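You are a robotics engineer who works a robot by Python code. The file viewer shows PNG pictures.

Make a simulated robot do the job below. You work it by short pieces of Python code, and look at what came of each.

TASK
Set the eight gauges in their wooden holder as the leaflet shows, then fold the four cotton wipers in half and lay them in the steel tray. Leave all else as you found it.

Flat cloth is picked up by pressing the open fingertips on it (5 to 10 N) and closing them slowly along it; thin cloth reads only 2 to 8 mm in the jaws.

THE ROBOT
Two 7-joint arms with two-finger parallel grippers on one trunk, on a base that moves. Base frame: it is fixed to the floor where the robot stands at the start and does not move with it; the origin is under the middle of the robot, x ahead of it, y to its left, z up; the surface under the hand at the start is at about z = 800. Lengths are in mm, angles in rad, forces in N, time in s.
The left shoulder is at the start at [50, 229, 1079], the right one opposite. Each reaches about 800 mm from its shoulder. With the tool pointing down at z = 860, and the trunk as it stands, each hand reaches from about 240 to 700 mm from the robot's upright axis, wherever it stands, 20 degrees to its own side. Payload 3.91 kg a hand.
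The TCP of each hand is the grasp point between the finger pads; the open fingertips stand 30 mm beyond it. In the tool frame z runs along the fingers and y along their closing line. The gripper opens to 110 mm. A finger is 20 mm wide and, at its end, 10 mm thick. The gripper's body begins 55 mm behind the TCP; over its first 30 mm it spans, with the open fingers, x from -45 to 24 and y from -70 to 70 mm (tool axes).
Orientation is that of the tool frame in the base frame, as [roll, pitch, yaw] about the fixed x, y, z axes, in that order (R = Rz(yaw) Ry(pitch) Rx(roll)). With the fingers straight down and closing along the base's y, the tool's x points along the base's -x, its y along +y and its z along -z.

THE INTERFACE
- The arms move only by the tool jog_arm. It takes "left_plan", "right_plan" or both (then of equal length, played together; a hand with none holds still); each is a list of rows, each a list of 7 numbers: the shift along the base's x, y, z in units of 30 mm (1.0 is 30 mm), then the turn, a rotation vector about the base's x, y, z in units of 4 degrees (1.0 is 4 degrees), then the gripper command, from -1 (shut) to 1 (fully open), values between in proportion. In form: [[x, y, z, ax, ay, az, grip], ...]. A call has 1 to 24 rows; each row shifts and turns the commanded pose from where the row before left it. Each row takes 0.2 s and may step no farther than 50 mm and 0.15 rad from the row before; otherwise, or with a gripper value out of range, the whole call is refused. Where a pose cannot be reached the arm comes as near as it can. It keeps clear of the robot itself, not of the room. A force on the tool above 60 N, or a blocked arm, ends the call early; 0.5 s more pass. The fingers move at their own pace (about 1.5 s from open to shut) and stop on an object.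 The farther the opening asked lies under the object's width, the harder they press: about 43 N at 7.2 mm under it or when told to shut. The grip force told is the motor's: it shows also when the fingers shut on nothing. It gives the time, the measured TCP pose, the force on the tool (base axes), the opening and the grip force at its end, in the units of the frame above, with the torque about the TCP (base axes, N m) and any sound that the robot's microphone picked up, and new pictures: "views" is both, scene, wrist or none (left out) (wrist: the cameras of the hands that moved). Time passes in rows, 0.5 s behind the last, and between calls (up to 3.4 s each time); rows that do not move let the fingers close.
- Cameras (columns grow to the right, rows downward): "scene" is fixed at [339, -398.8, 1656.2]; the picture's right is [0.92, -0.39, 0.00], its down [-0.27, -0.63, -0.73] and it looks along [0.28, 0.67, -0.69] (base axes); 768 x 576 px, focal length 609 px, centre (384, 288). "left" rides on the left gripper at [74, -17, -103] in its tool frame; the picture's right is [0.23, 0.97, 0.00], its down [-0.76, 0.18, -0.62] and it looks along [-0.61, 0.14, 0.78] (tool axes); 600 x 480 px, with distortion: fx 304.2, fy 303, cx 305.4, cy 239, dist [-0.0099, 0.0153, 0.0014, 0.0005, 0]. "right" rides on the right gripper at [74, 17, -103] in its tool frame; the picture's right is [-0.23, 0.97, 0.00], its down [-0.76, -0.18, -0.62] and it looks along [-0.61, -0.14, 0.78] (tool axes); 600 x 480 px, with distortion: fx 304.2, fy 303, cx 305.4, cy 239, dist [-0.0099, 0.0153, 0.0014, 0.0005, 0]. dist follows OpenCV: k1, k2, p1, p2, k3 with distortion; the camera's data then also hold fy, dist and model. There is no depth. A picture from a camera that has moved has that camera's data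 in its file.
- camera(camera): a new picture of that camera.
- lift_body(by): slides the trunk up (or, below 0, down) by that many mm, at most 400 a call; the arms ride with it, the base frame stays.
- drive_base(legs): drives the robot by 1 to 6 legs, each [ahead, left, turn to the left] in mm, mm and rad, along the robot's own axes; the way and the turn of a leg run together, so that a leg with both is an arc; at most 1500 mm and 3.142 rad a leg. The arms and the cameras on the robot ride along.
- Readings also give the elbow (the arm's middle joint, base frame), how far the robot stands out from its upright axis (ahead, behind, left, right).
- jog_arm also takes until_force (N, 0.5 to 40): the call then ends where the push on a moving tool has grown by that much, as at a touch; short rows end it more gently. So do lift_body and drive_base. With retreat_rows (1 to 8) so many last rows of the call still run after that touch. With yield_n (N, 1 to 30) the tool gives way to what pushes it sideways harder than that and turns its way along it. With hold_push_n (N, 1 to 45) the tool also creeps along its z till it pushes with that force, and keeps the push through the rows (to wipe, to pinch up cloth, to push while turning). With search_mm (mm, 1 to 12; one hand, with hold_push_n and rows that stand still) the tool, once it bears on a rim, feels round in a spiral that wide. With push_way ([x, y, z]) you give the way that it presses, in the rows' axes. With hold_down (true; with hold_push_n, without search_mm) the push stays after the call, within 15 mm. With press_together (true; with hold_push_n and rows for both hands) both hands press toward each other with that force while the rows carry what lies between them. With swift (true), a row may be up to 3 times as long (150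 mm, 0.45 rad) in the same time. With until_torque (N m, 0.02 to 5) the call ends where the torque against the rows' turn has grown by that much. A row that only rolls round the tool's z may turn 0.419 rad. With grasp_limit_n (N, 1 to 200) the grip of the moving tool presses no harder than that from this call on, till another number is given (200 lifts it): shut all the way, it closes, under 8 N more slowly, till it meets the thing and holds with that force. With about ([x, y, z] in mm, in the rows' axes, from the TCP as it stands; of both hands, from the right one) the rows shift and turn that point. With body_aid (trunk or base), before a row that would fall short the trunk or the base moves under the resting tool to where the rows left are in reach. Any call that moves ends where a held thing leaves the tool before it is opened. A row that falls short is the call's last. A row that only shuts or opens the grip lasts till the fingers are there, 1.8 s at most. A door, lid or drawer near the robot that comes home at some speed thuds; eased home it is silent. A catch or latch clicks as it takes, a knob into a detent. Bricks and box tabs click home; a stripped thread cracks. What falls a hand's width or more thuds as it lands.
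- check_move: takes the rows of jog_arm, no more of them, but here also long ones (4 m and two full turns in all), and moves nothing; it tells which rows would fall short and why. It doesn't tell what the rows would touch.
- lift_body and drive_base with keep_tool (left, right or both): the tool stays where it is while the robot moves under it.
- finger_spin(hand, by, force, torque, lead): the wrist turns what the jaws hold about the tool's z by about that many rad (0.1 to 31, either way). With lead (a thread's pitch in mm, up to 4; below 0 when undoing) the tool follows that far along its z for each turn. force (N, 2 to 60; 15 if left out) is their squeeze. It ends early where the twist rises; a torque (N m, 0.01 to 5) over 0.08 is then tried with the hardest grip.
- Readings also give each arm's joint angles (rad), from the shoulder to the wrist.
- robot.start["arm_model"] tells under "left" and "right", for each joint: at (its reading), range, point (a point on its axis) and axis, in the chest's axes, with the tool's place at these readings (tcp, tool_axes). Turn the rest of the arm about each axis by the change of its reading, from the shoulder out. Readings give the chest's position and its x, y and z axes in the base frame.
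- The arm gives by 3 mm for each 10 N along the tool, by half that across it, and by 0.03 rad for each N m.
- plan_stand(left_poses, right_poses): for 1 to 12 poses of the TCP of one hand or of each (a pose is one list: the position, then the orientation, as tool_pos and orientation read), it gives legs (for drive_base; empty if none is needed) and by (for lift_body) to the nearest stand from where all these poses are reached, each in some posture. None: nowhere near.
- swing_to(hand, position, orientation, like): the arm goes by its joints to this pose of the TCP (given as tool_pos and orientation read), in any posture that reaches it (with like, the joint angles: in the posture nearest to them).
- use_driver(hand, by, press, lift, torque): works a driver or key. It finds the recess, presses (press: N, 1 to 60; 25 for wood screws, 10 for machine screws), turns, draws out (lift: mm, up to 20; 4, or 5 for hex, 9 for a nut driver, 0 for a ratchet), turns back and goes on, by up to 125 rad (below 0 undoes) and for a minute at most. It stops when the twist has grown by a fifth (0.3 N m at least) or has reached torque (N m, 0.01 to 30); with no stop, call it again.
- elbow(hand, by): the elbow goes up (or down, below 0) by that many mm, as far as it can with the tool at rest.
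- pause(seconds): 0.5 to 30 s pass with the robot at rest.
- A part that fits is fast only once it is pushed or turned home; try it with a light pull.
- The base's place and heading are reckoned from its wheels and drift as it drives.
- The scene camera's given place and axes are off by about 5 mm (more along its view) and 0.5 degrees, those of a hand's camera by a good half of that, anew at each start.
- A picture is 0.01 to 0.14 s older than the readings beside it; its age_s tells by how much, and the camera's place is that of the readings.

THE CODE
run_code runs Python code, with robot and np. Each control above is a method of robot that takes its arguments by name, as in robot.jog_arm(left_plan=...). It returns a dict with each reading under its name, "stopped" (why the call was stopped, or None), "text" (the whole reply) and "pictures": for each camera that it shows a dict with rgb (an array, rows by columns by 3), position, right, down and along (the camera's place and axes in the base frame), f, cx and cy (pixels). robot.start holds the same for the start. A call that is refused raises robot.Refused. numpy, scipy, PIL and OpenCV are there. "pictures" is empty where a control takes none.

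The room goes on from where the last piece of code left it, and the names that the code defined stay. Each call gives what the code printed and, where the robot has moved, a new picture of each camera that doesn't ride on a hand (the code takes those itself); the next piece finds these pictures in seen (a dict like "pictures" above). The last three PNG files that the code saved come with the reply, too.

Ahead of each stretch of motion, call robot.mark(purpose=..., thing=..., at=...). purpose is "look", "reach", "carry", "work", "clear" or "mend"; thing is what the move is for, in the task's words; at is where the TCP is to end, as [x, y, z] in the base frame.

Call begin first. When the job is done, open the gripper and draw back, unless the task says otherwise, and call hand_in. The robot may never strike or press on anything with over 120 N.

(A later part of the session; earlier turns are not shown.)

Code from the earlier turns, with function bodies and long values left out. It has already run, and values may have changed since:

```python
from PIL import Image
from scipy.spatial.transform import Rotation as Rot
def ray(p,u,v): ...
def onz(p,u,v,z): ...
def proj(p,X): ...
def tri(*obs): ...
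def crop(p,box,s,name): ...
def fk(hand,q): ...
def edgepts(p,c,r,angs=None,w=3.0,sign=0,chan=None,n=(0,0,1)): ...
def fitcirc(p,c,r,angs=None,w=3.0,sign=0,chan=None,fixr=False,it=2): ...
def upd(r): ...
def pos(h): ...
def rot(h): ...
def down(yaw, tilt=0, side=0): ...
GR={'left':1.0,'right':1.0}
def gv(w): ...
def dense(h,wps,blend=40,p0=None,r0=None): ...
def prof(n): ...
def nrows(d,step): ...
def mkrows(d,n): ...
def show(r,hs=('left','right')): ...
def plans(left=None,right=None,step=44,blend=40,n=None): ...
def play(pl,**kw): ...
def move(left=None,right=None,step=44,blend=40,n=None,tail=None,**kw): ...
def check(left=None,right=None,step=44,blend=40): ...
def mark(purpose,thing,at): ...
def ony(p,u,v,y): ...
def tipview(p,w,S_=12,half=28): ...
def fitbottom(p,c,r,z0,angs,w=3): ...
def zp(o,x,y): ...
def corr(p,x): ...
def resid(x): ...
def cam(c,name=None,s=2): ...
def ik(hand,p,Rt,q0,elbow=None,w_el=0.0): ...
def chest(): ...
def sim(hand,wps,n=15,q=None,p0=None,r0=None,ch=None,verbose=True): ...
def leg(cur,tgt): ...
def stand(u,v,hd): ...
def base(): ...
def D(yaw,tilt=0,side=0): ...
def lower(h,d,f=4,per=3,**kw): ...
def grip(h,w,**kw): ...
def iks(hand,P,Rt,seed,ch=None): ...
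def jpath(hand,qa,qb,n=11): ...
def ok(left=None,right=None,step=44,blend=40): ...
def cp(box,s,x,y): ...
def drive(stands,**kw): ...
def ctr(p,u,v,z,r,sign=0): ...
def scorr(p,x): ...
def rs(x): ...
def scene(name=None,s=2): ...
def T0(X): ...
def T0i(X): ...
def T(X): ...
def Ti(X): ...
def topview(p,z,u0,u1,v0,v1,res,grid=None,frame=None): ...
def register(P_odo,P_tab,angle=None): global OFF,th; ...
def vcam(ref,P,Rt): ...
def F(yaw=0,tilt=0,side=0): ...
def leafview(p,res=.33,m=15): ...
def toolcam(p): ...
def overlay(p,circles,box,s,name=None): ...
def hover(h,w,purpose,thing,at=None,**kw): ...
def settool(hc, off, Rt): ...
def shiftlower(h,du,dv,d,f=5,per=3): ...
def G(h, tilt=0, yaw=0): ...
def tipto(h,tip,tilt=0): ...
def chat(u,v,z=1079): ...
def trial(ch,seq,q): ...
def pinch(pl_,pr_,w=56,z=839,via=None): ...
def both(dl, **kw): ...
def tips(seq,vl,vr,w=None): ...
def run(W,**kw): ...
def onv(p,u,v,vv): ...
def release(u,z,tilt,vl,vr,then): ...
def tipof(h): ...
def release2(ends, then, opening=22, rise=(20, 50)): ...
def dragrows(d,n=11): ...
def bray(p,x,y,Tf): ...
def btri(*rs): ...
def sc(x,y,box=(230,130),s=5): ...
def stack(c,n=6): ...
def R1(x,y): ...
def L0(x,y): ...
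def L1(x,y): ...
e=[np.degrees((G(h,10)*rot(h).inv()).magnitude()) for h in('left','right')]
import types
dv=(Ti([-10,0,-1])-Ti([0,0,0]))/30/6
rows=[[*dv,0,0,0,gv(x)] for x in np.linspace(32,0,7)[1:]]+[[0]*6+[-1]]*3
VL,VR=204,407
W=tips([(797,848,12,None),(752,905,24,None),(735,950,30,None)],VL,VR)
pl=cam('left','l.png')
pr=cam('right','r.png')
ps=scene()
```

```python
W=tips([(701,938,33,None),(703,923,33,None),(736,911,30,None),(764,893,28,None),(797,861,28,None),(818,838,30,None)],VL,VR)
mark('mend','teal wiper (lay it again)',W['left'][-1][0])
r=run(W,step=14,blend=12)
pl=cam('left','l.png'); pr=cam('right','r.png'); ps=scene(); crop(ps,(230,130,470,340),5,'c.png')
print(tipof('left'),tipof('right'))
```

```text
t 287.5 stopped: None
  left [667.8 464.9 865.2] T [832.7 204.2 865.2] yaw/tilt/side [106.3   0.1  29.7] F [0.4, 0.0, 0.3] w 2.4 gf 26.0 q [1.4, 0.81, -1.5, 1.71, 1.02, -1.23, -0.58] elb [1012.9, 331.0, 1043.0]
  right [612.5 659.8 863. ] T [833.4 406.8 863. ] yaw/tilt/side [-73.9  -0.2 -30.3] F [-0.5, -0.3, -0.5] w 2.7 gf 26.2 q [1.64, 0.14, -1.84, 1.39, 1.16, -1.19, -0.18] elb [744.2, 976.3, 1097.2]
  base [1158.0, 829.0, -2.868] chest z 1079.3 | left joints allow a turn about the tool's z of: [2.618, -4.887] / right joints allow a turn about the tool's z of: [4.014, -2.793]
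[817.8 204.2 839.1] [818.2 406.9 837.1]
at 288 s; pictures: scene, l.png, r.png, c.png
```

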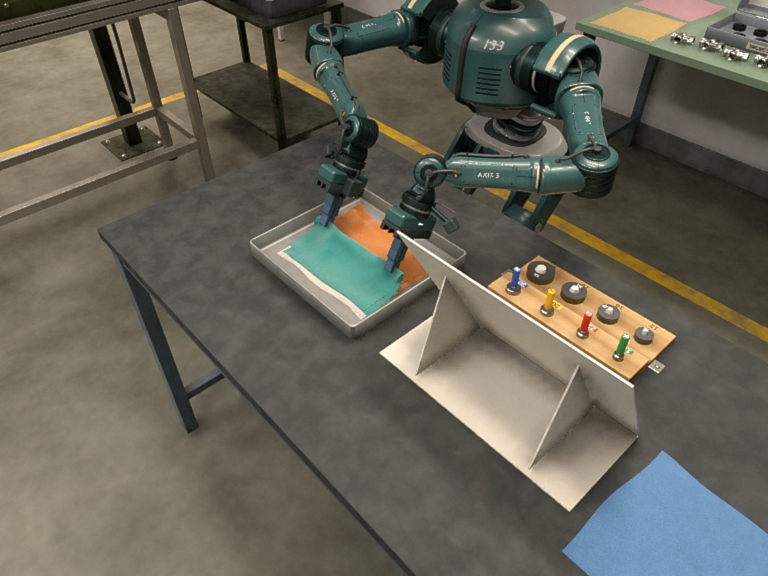

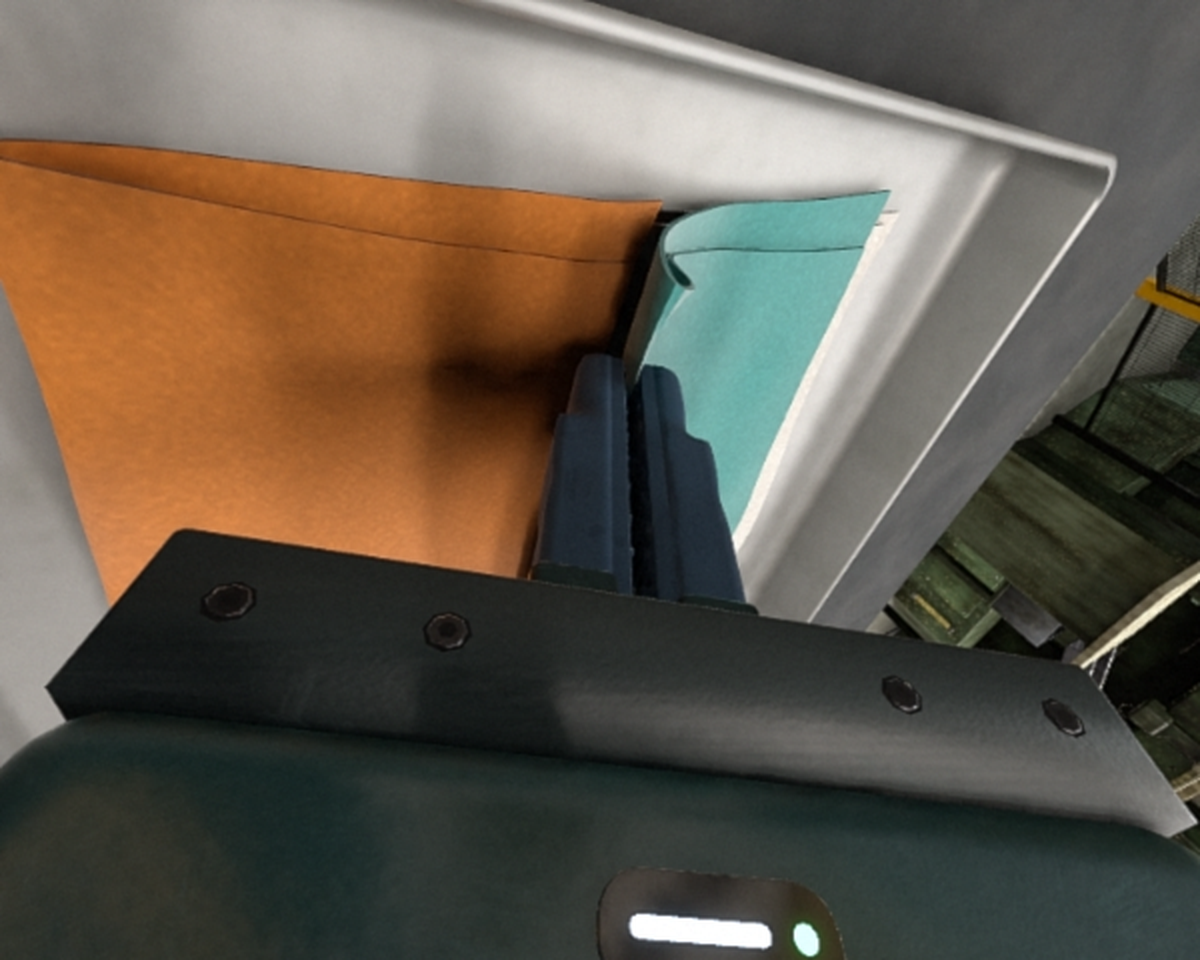

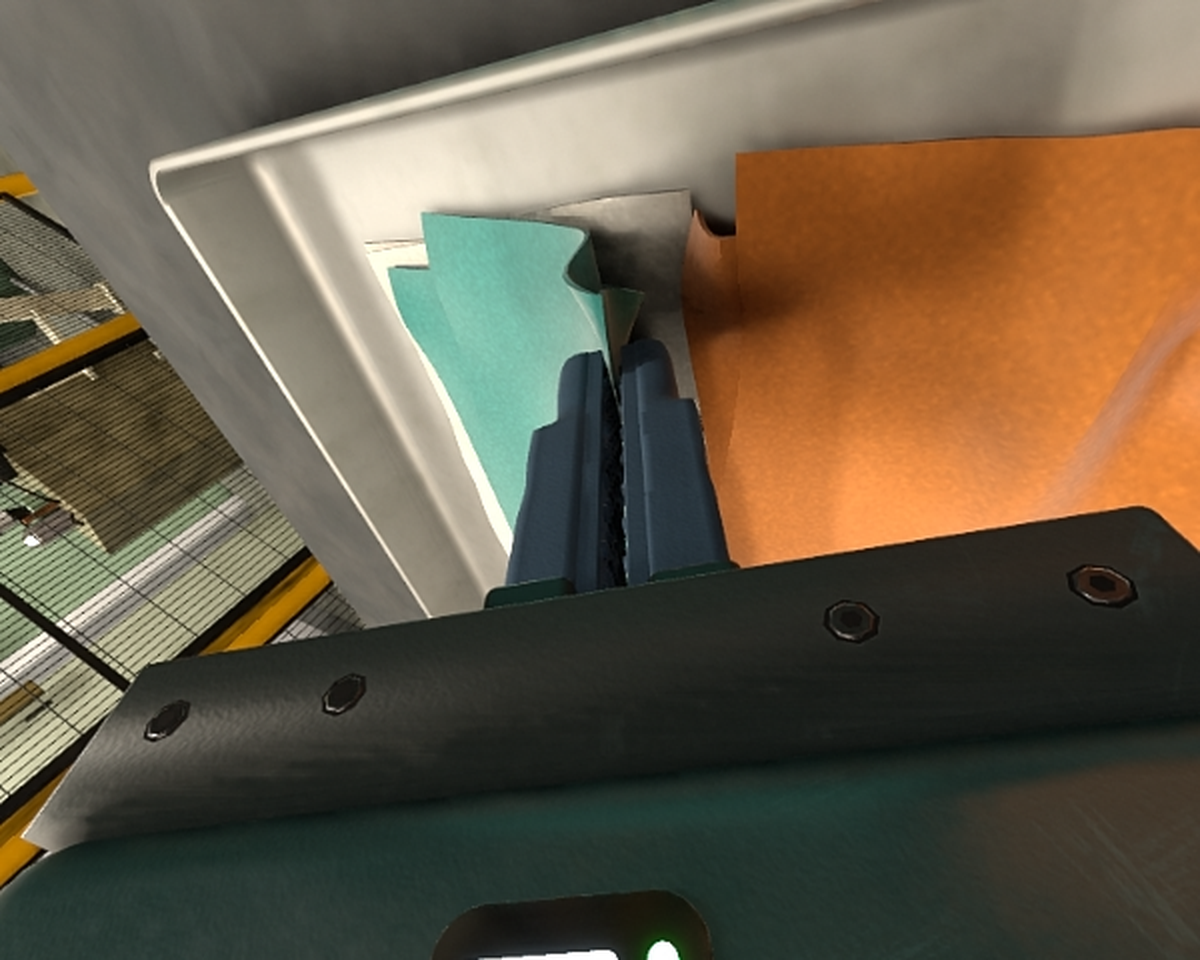

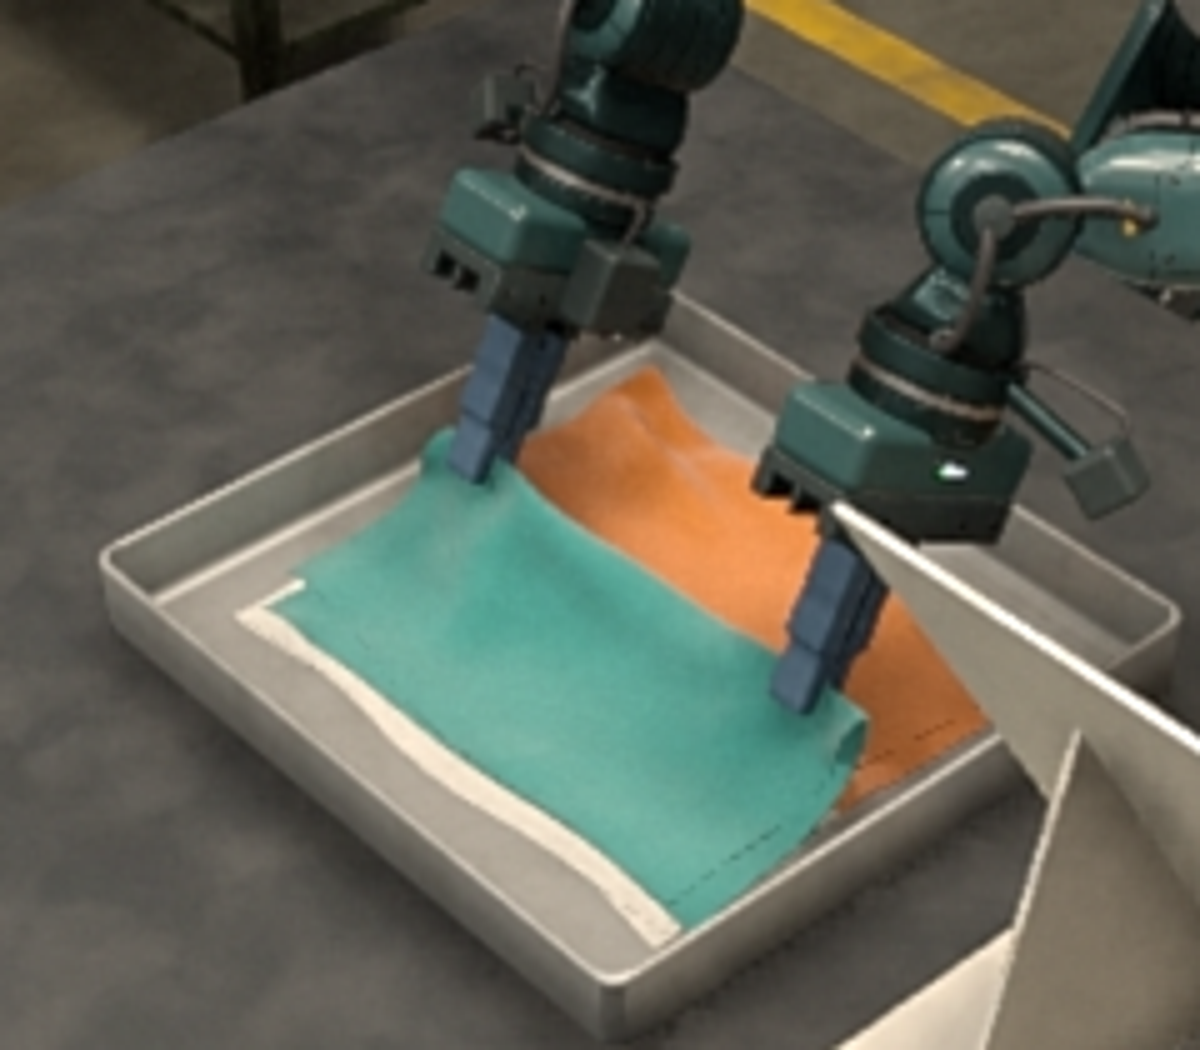

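```python
for n,p,q,z in [('R bot',pr,(388,268),808),('R top',pr,(422,213),810),('L bot',pl,(890,190),811),('L top',pl,(864,247),813)]:
    print(n,T(onz(p,q[0]/2-.5,q[1]/2-.5,z)).round(0))
mark('clear','teal wiper',Ti([935,193,990]))
r=release2({'left':(833,VL-1,822,33),'right':(829,VR-1,822,33)},
  then={'left':[(Ti([935,195,990]),G('left',14),20)],'right':[(Ti([935,395,990]),G('right',14),20)]},opening=22,rise=(20,50))
pr=stack('right');pl=stack('left');ps=scene()
crop(pr,(100,20,400,230),4,'r.png');crop(ps,(240,170,480,340),6,'c.png')
a=topview(pl,812,650,990,120,490,0.5,50);b=topview(pr,812,650,990,120,490,0.5,50)
Image.fromarray(np.hstack([b,a])).save('tv.png')
```

```text
R bot [714. 426. 808.]
R top [743. 443. 810.]
L bot [716. 156. 811.]
L top [718. 173. 813.]
t 290.4 stopped: None
  left [769.  483.9 990.4] T [935.2 194.5 990.4] yaw/tilt/side [106.   -0.3  14.2] F [0.3, -0.2, 0.2] w 20.2 gf 0.0 q [1.63, 0.92, -1.34, 1.92, 1.49, -1.7, -0.58] elb [1039.2, 315.0, 1096.9]
  right [713.4 676.6 991. ] T [935.  395.1 991. ] yaw/tilt/side [-73.8   0.2 -13.9] F [-0.1, -0.2, -0.4] w 20.8 gf 0.2 q [1.84, 0.18, -1.6, 1.55, 1.6, -1.54, -0.2] elb [753.1, 989.9, 1162.2]
  base [1158.0, 829.0, -2.868] chest z 1079.5 | left joints allow a turn about the tool's z of: [2.269, -3.491] / right joints allow a turn about the tool's z of: [3.142, -2.793]
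at 290 s; pictures: scene, r.png, c.png, tv.png
```

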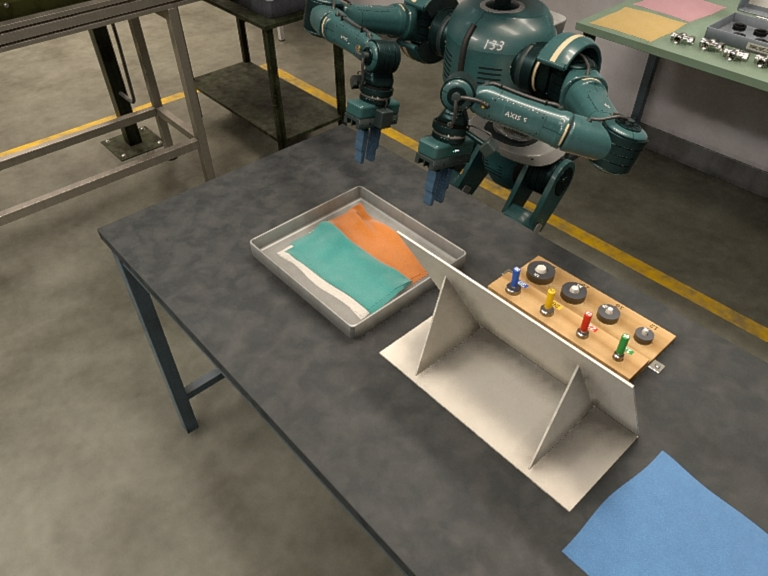

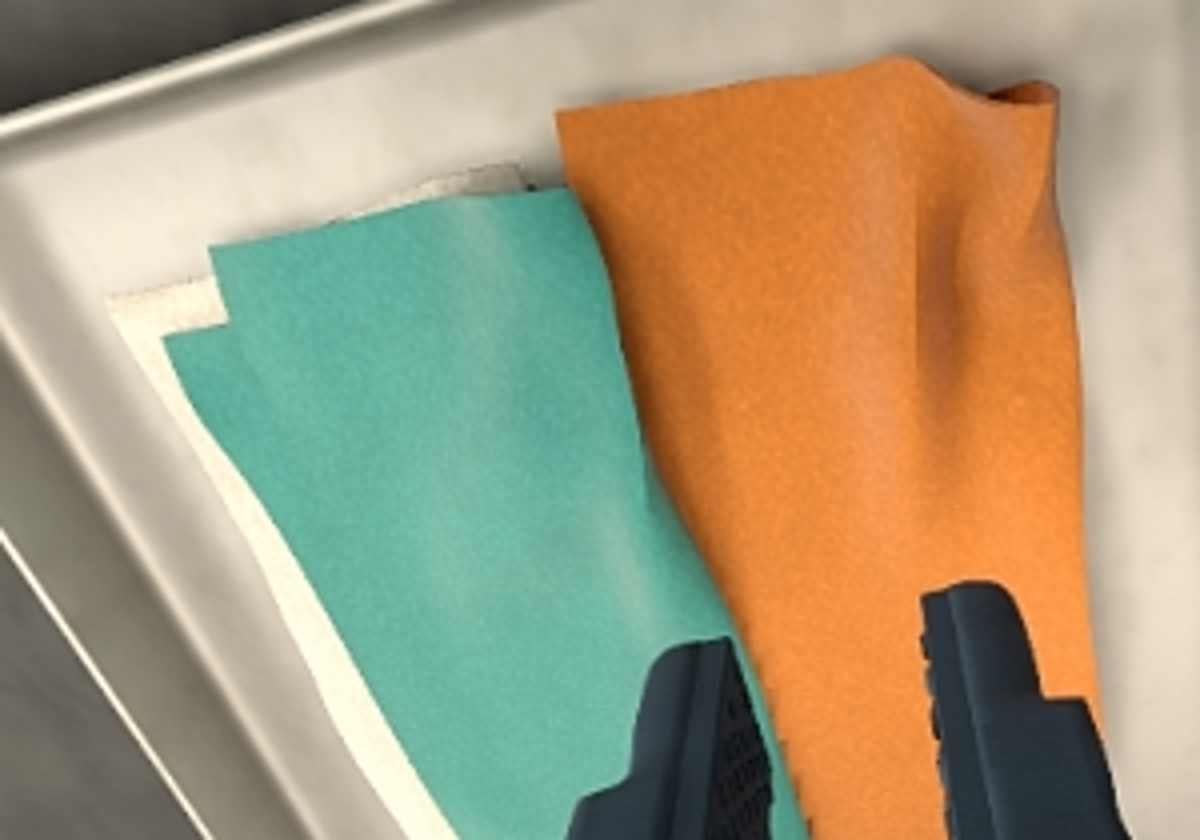

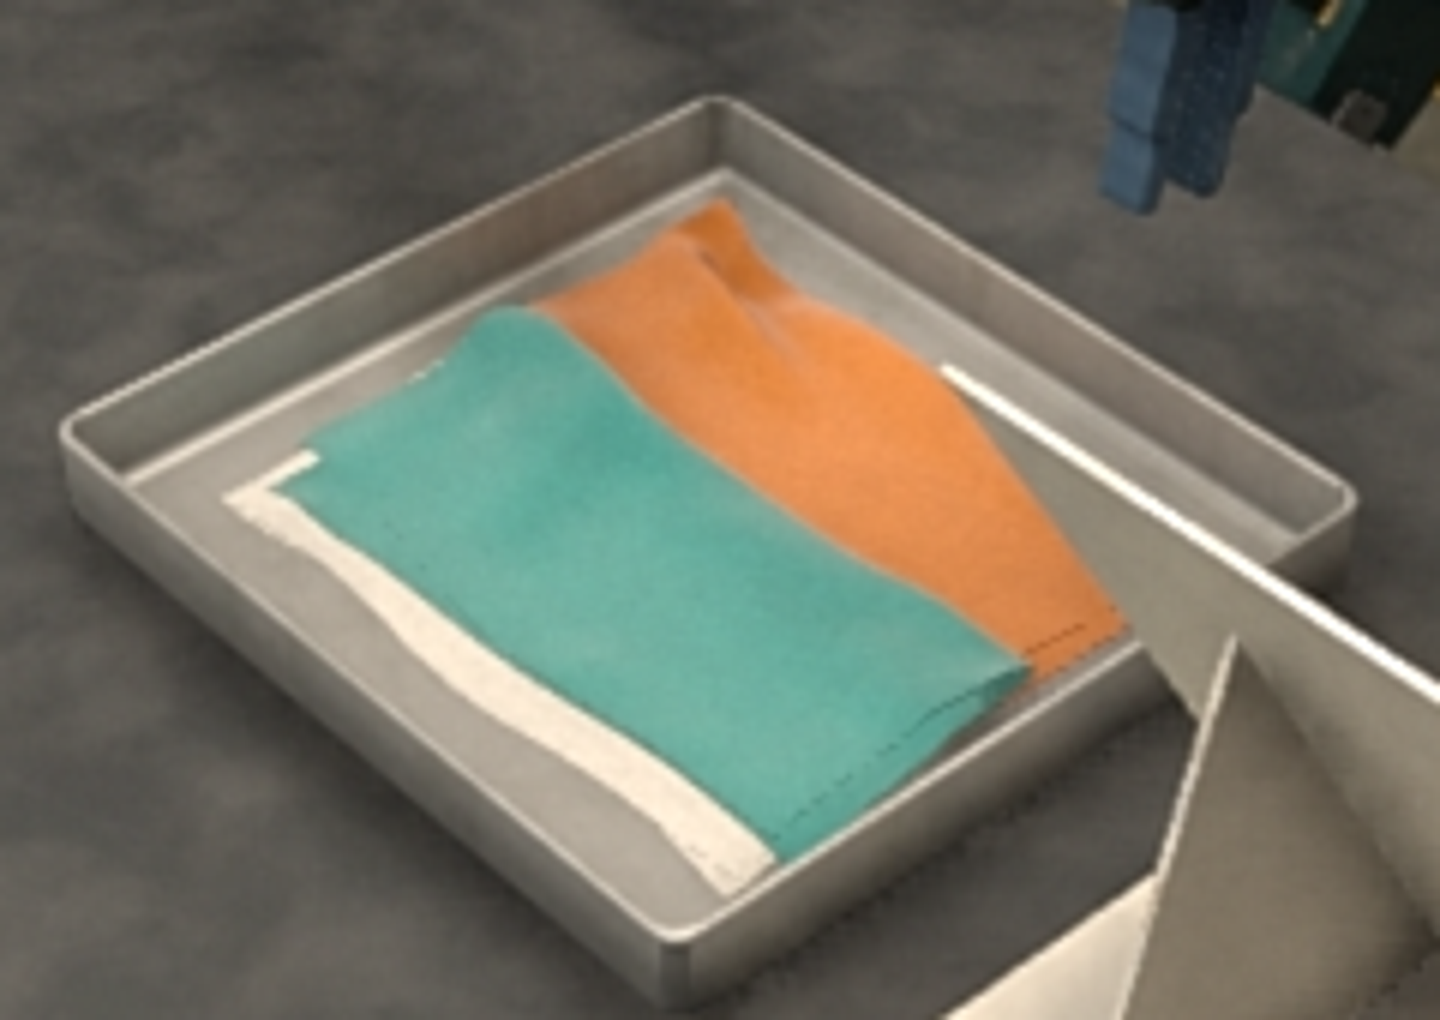

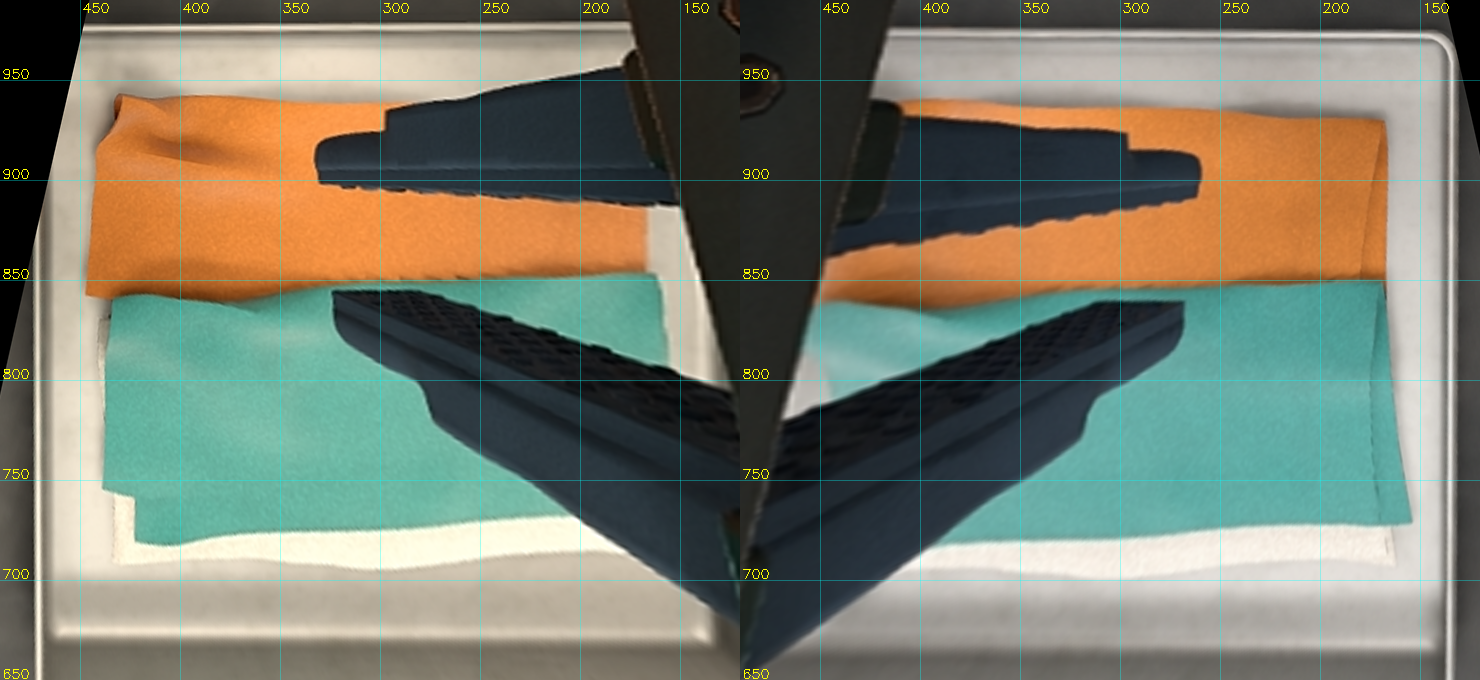

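```python
def rr(x,y): return bray(pr,100+x/4-.5,20+y/4-.5,T)
def ss(x,y): return bray(ps,240+x/6-.5,170+y/6-.5,T0)
ref=btri(rr(210,246),ss(300,447));print('top corner',ref,'bottom',btri(rr(163,337),ss(272,490)),'white',btri(rr(107,298),ss(221,500)))
sil=np.array([(300,447),(360,410),(420,375),(450,348),(470,325),(485,311),(505,305),(530,307),(550,318)],float)
sil=np.array([np.interp(np.linspace(0,len(sil)-1,200),np.arange(len(sil)),sil[:,i]) for i in(0,1)]).T
for q in [(210,246),(330,222),(380,210),(430,198),(480,196),(530,192),(565,188)]:
    res=[btri(rr(*q),ss(*s_)) for s_ in sil];k=int(np.argmin([x[1][0] for x in res]));print(q,res[k],sil[k].round())
```

```text
top corner (array([741.8, 437.5, 805. ]), [1.5, 1.5]) bottom (array([717.6, 421.1, 807.9]), [1.6, 1.6]) white (array([703.2, 432.2, 804.1]), [0.9, 0.9])
(210, 246) (array([741.8, 437.5, 805. ]), [1.5, 1.5]) [300. 447.]
(330, 222) (array([776.1, 437.7, 806.1]), [0.2, 0.2]) [370. 404.]
(380, 210) (array([790.8, 437.7, 807.1]), [0.1, 0.1]) [401. 386.]
(430, 198) (array([805.8, 437.9, 809.6]), [0.1, 0.1]) [432. 364.]
(480, 196) (array([823.3, 437. , 818.9]), [0.0, 0.0]) [469. 326.]
(530, 192) (array([836.5, 435.9, 821.9]), [0.0, 0.0]) [498. 307.]
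(565, 188) (array([843.4, 434.9, 819.7]), [0.0, 0.0]) [514. 306.]
at 290 s; pictures: none, as the robot has not moved
```

```python
wr=[(*tipto('right',[840,411,860],8),26),(*tipto('right',[839,411,818],8),26)]
mark('work','teal wiper (even out its corners)',wr[-1][0])
if ok(None,wr): r=move(None,wr,step=30,blend=25)
print(tipof('right'))
pr=cam('right');crop(pr,(100,40,500,320),3,'r.png');ps=scene(); crop(ps,(260,190,420,310),8,'c.png')
```

```text
t 292.5 stopped: None
  right [620.4 666.7 846.7] T [842.9 411.3 846.7] yaw/tilt/side [-74.3  -0.   -8.2] F [0.2, -0.2, -0.2] w 24.0 gf 0.1 q [1.56, 0.07, -1.72, 1.08, 1.51, -1.36, -0.54] elb [749.0, 953.9, 1073.9]
  base [1158.0, 829.0, -2.868] chest z 1079.8 | right joints allow a turn about the tool's z of: [3.491, -2.443]
[838.6 411.3 817. ]
at 293 s; pictures: scene, r.png, c.png
```

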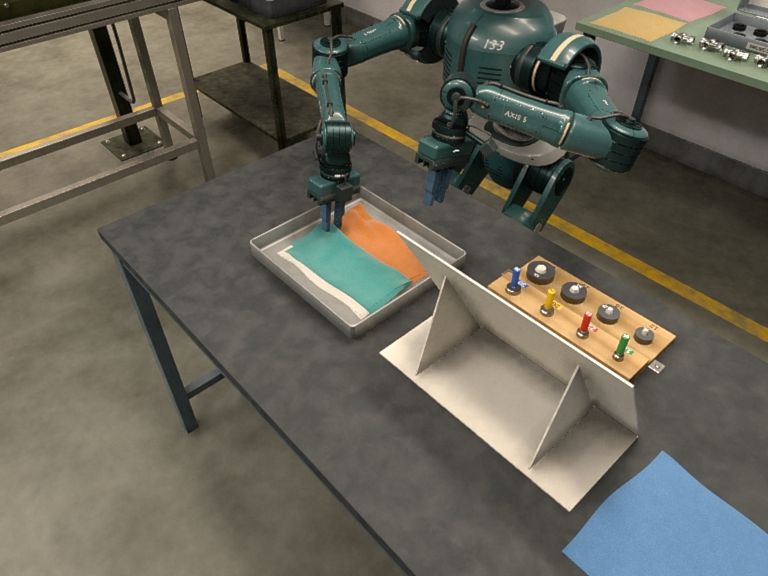

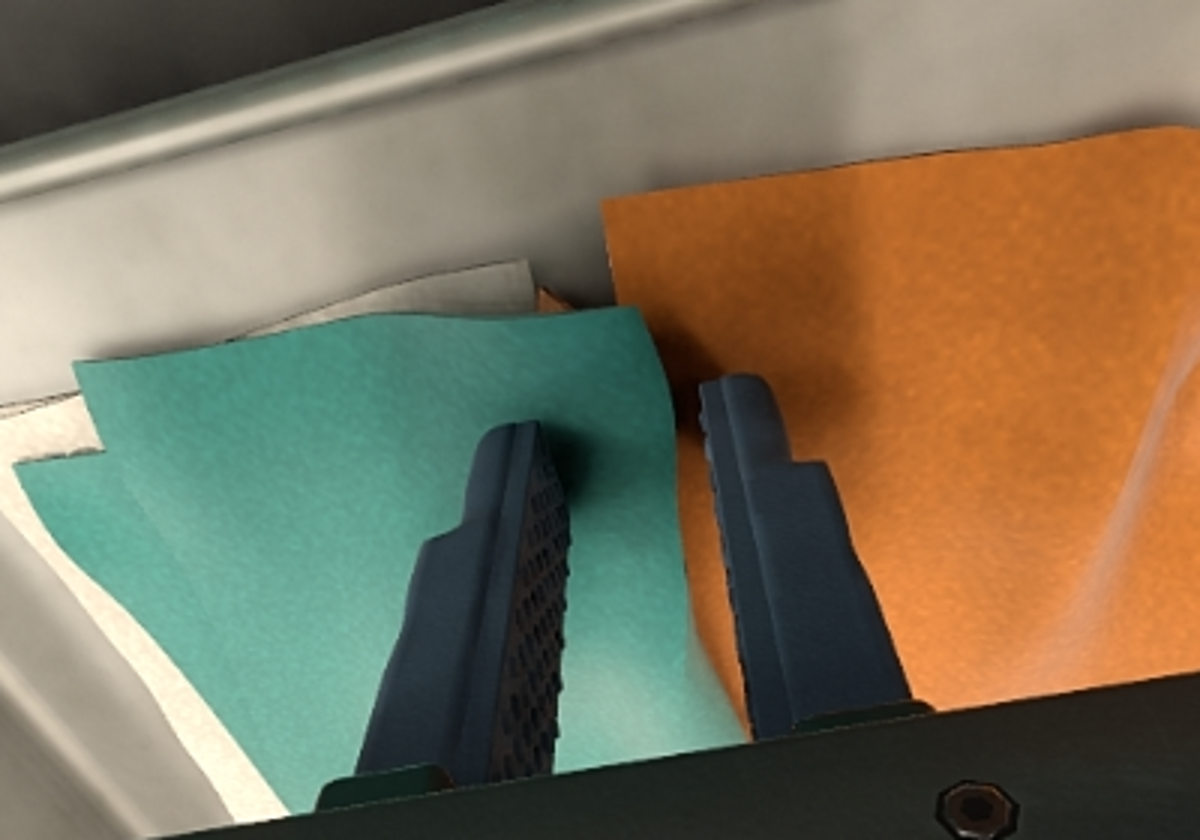

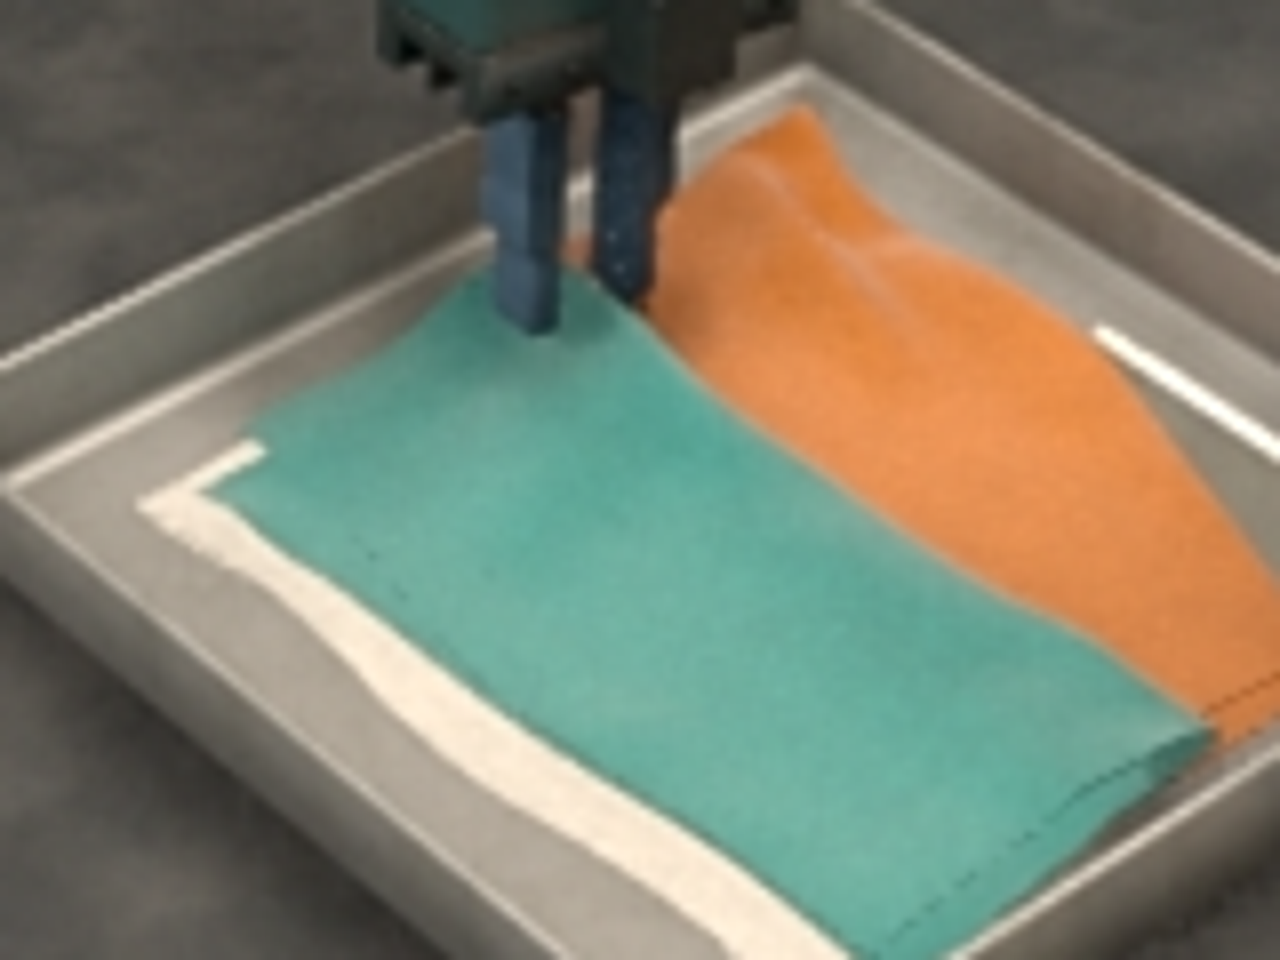

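```python
dv=(Ti([-22,-2,-1])-Ti([0,0,0]))/30/5
r=play({'right_plan':[[*dv,0,0,0,GR['right']]]*5})
print(tipof('right'))
pr=cam('right');crop(pr,(100,40,500,320),3,'r.png');ps=scene(); crop(ps,(260,190,420,310),8,'c.png')
Image.fromarray(topview(pr,808,680,900,310,480,0.25,20)).save('tv.png')
```

```text
t 294.0 stopped: None
  right [599.6 659.2 846.6] T [820.8 409.8 846.6] yaw/tilt/side [-74.3   0.1  -8.2] F [0.1, -0.1, 0.1] w 24.0 gf 0.1 q [1.54, 0.0, -1.7, 0.92, 1.52, -1.36, -0.64] elb [755.0, 936.1, 1069.0]
  base [1158.0, 829.0, -2.868] chest z 1079.8 | right joints allow a turn about the tool's z of: [3.665, -2.269]
[816.5 409.8 816.9]
at 294 s; pictures: scene, r.png, c.png, tv.png
```

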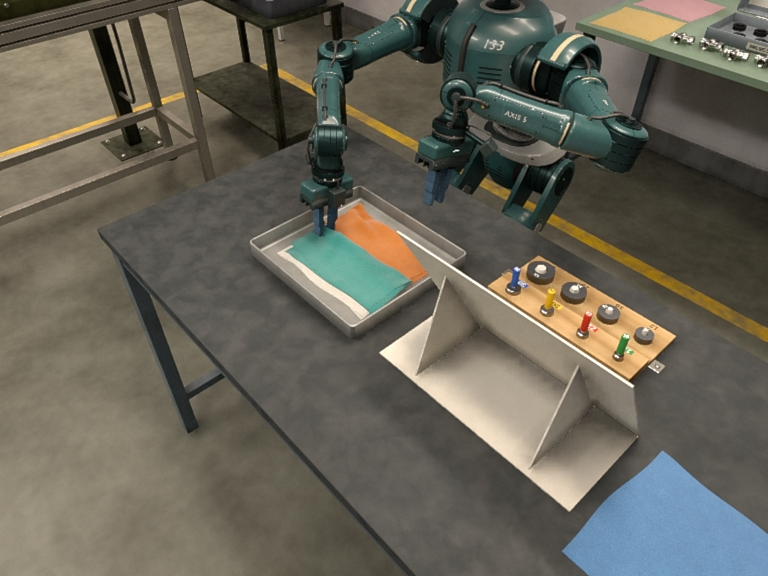

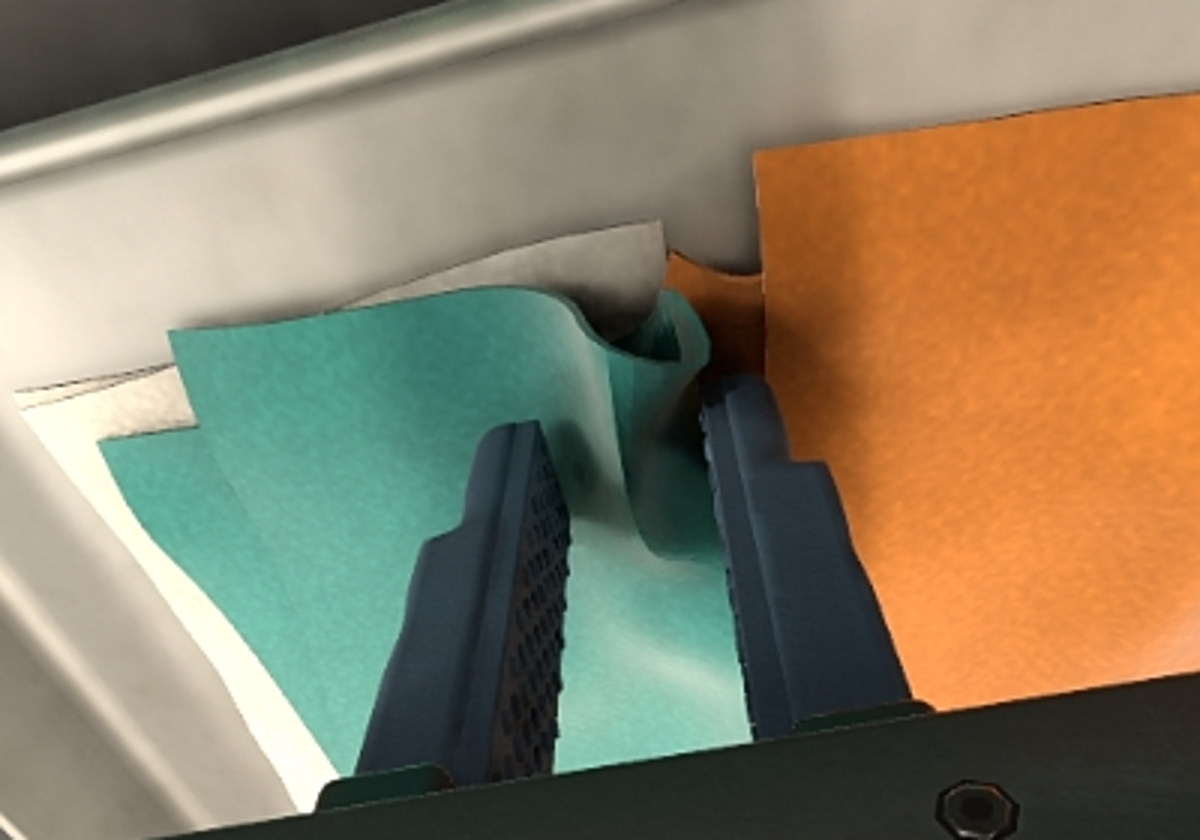

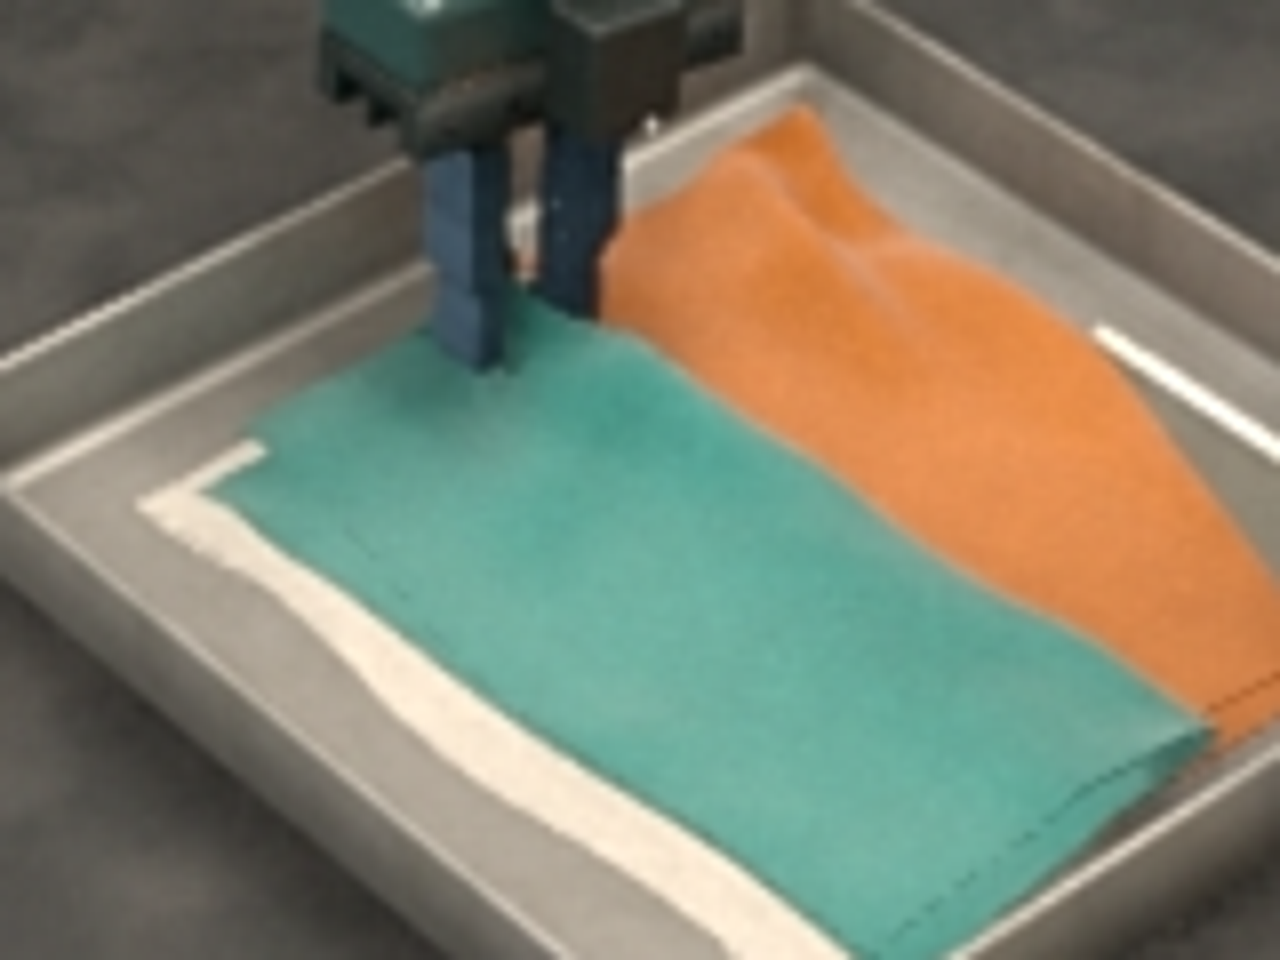

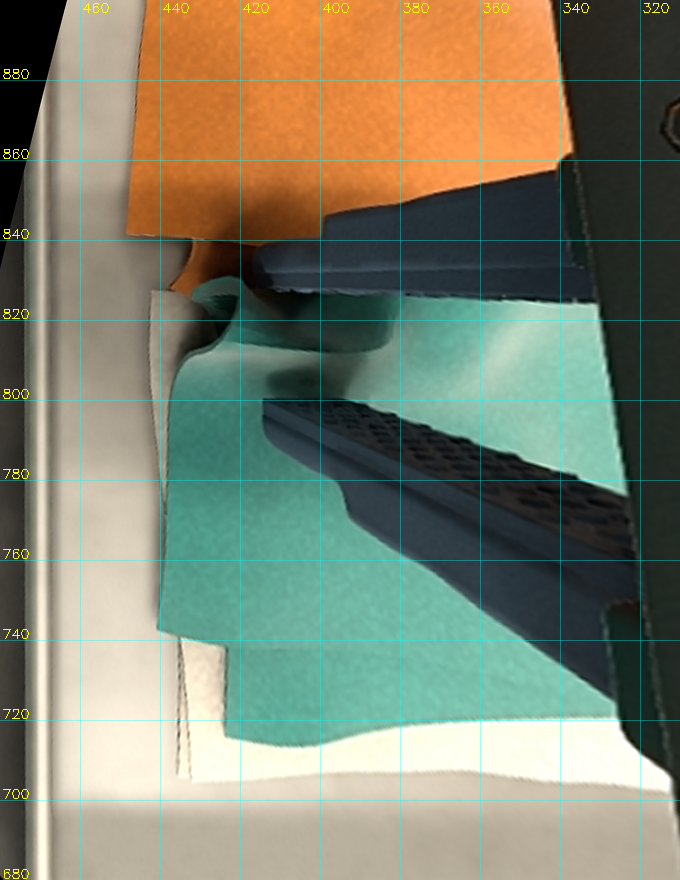

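```python
pl=stack('left');ps=scene()
crop(pl,(340,60,500,180),8,'l.png'); crop(ps,(360,260,430,320),14,'c.png')
print(tipof('left'))
```

```text
[927.5 194.7 961.2]
at 294 s; pictures: l.png, c.png
```

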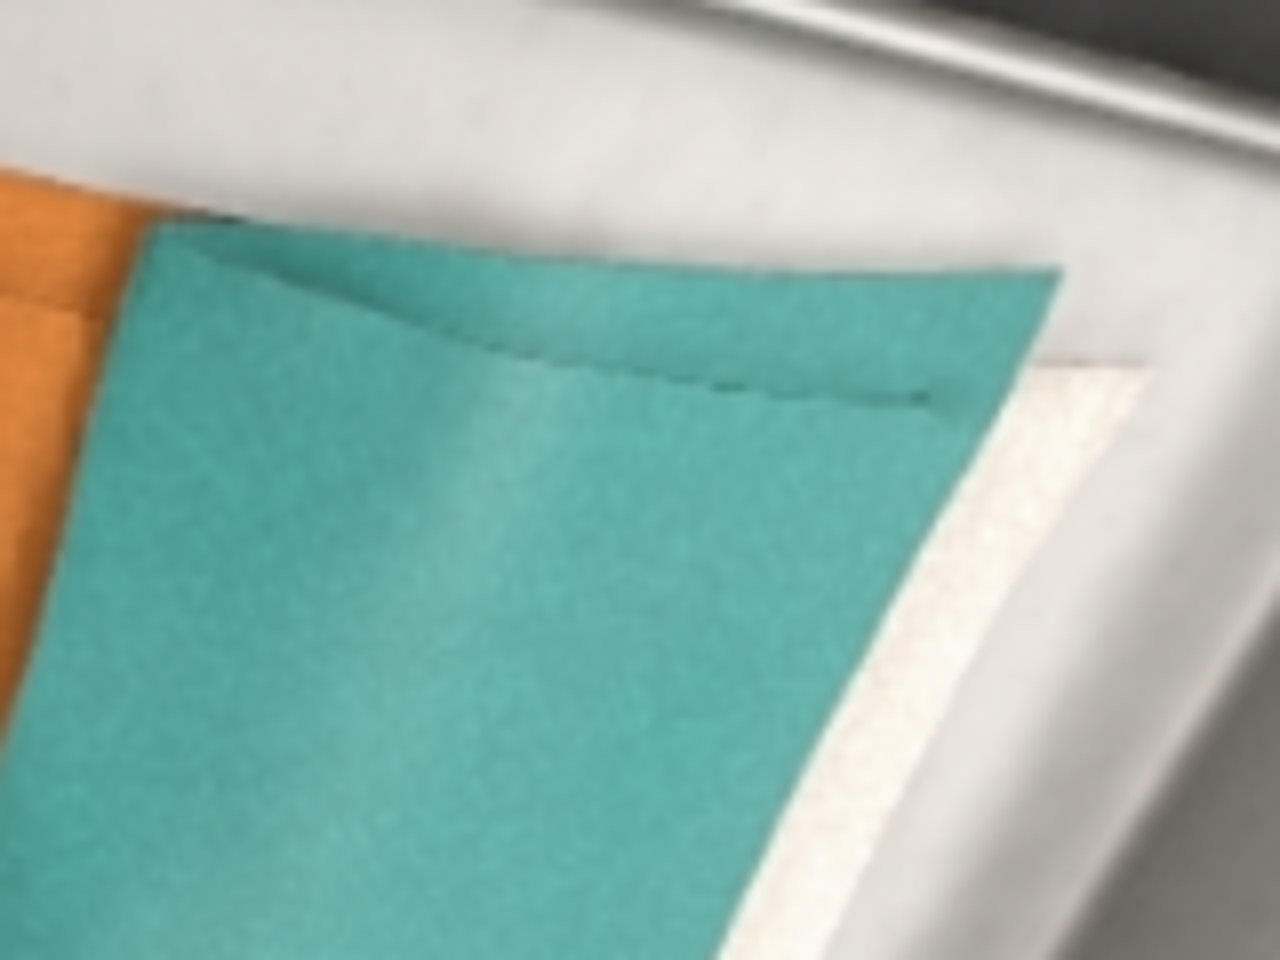

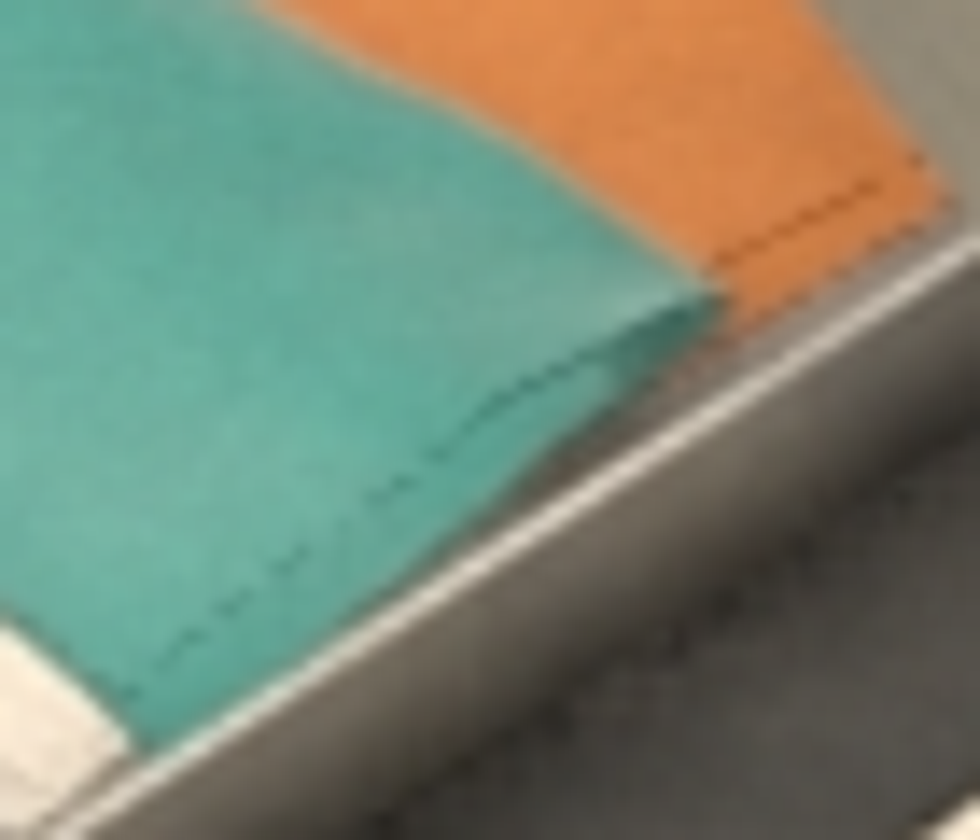

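```python
wl=[(*tipto('left',[850,205,860],8),28),(*tipto('left',[848,205,816],8),28)]
wr=[(*tipto('right',[842,410,817],8),24)]
mark('mend','teal wiper (take up its fold)',wl[-1][0])
if ok(wl,wr): r=move(wl,wr,step=28,blend=25)
print(tipof('left'),tipof('right'))
pl=cam('left');pr=cam('right')
crop(pl,(100,40,500,320),3,'l.png');crop(pr,(100,40,500,320),3,'r.png')
ps=scene(); crop(ps,(280,190,440,330),8,'c.png')
```

```text
t 296.0 stopped: None
  left [686.4 471.6 846. ] T [852.4 205.5 846. ] yaw/tilt/side [106.1   0.    8. ] F [0.3, -0.2, 0.3] w 27.3 gf 0.0 q [1.44, 0.7, -1.5, 1.48, 1.37, -1.44, -0.78] elb [984.0, 350.9, 1044.1]
  right [624.6 666.6 846.3] T [846.9 410.  846.3] yaw/tilt/side [-73.9  -0.3  -7.9] F [-0.2, -0.2, -0.5] w 24.0 gf 0.1 q [1.58, 0.06, -1.74, 1.1, 1.53, -1.36, -0.53] elb [749.0, 954.0, 1076.1]
  base [1158.0, 829.0, -2.868] chest z 1075.9 | left joints allow a turn about the tool's z of: [2.094, -3.84] / right joints allow a turn about the tool's z of: [3.491, -2.443]
[848.3 205.5 816.3] [842.8 410.1 816.6]
at 296 s; pictures: scene, l.png, r.png, c.png
```

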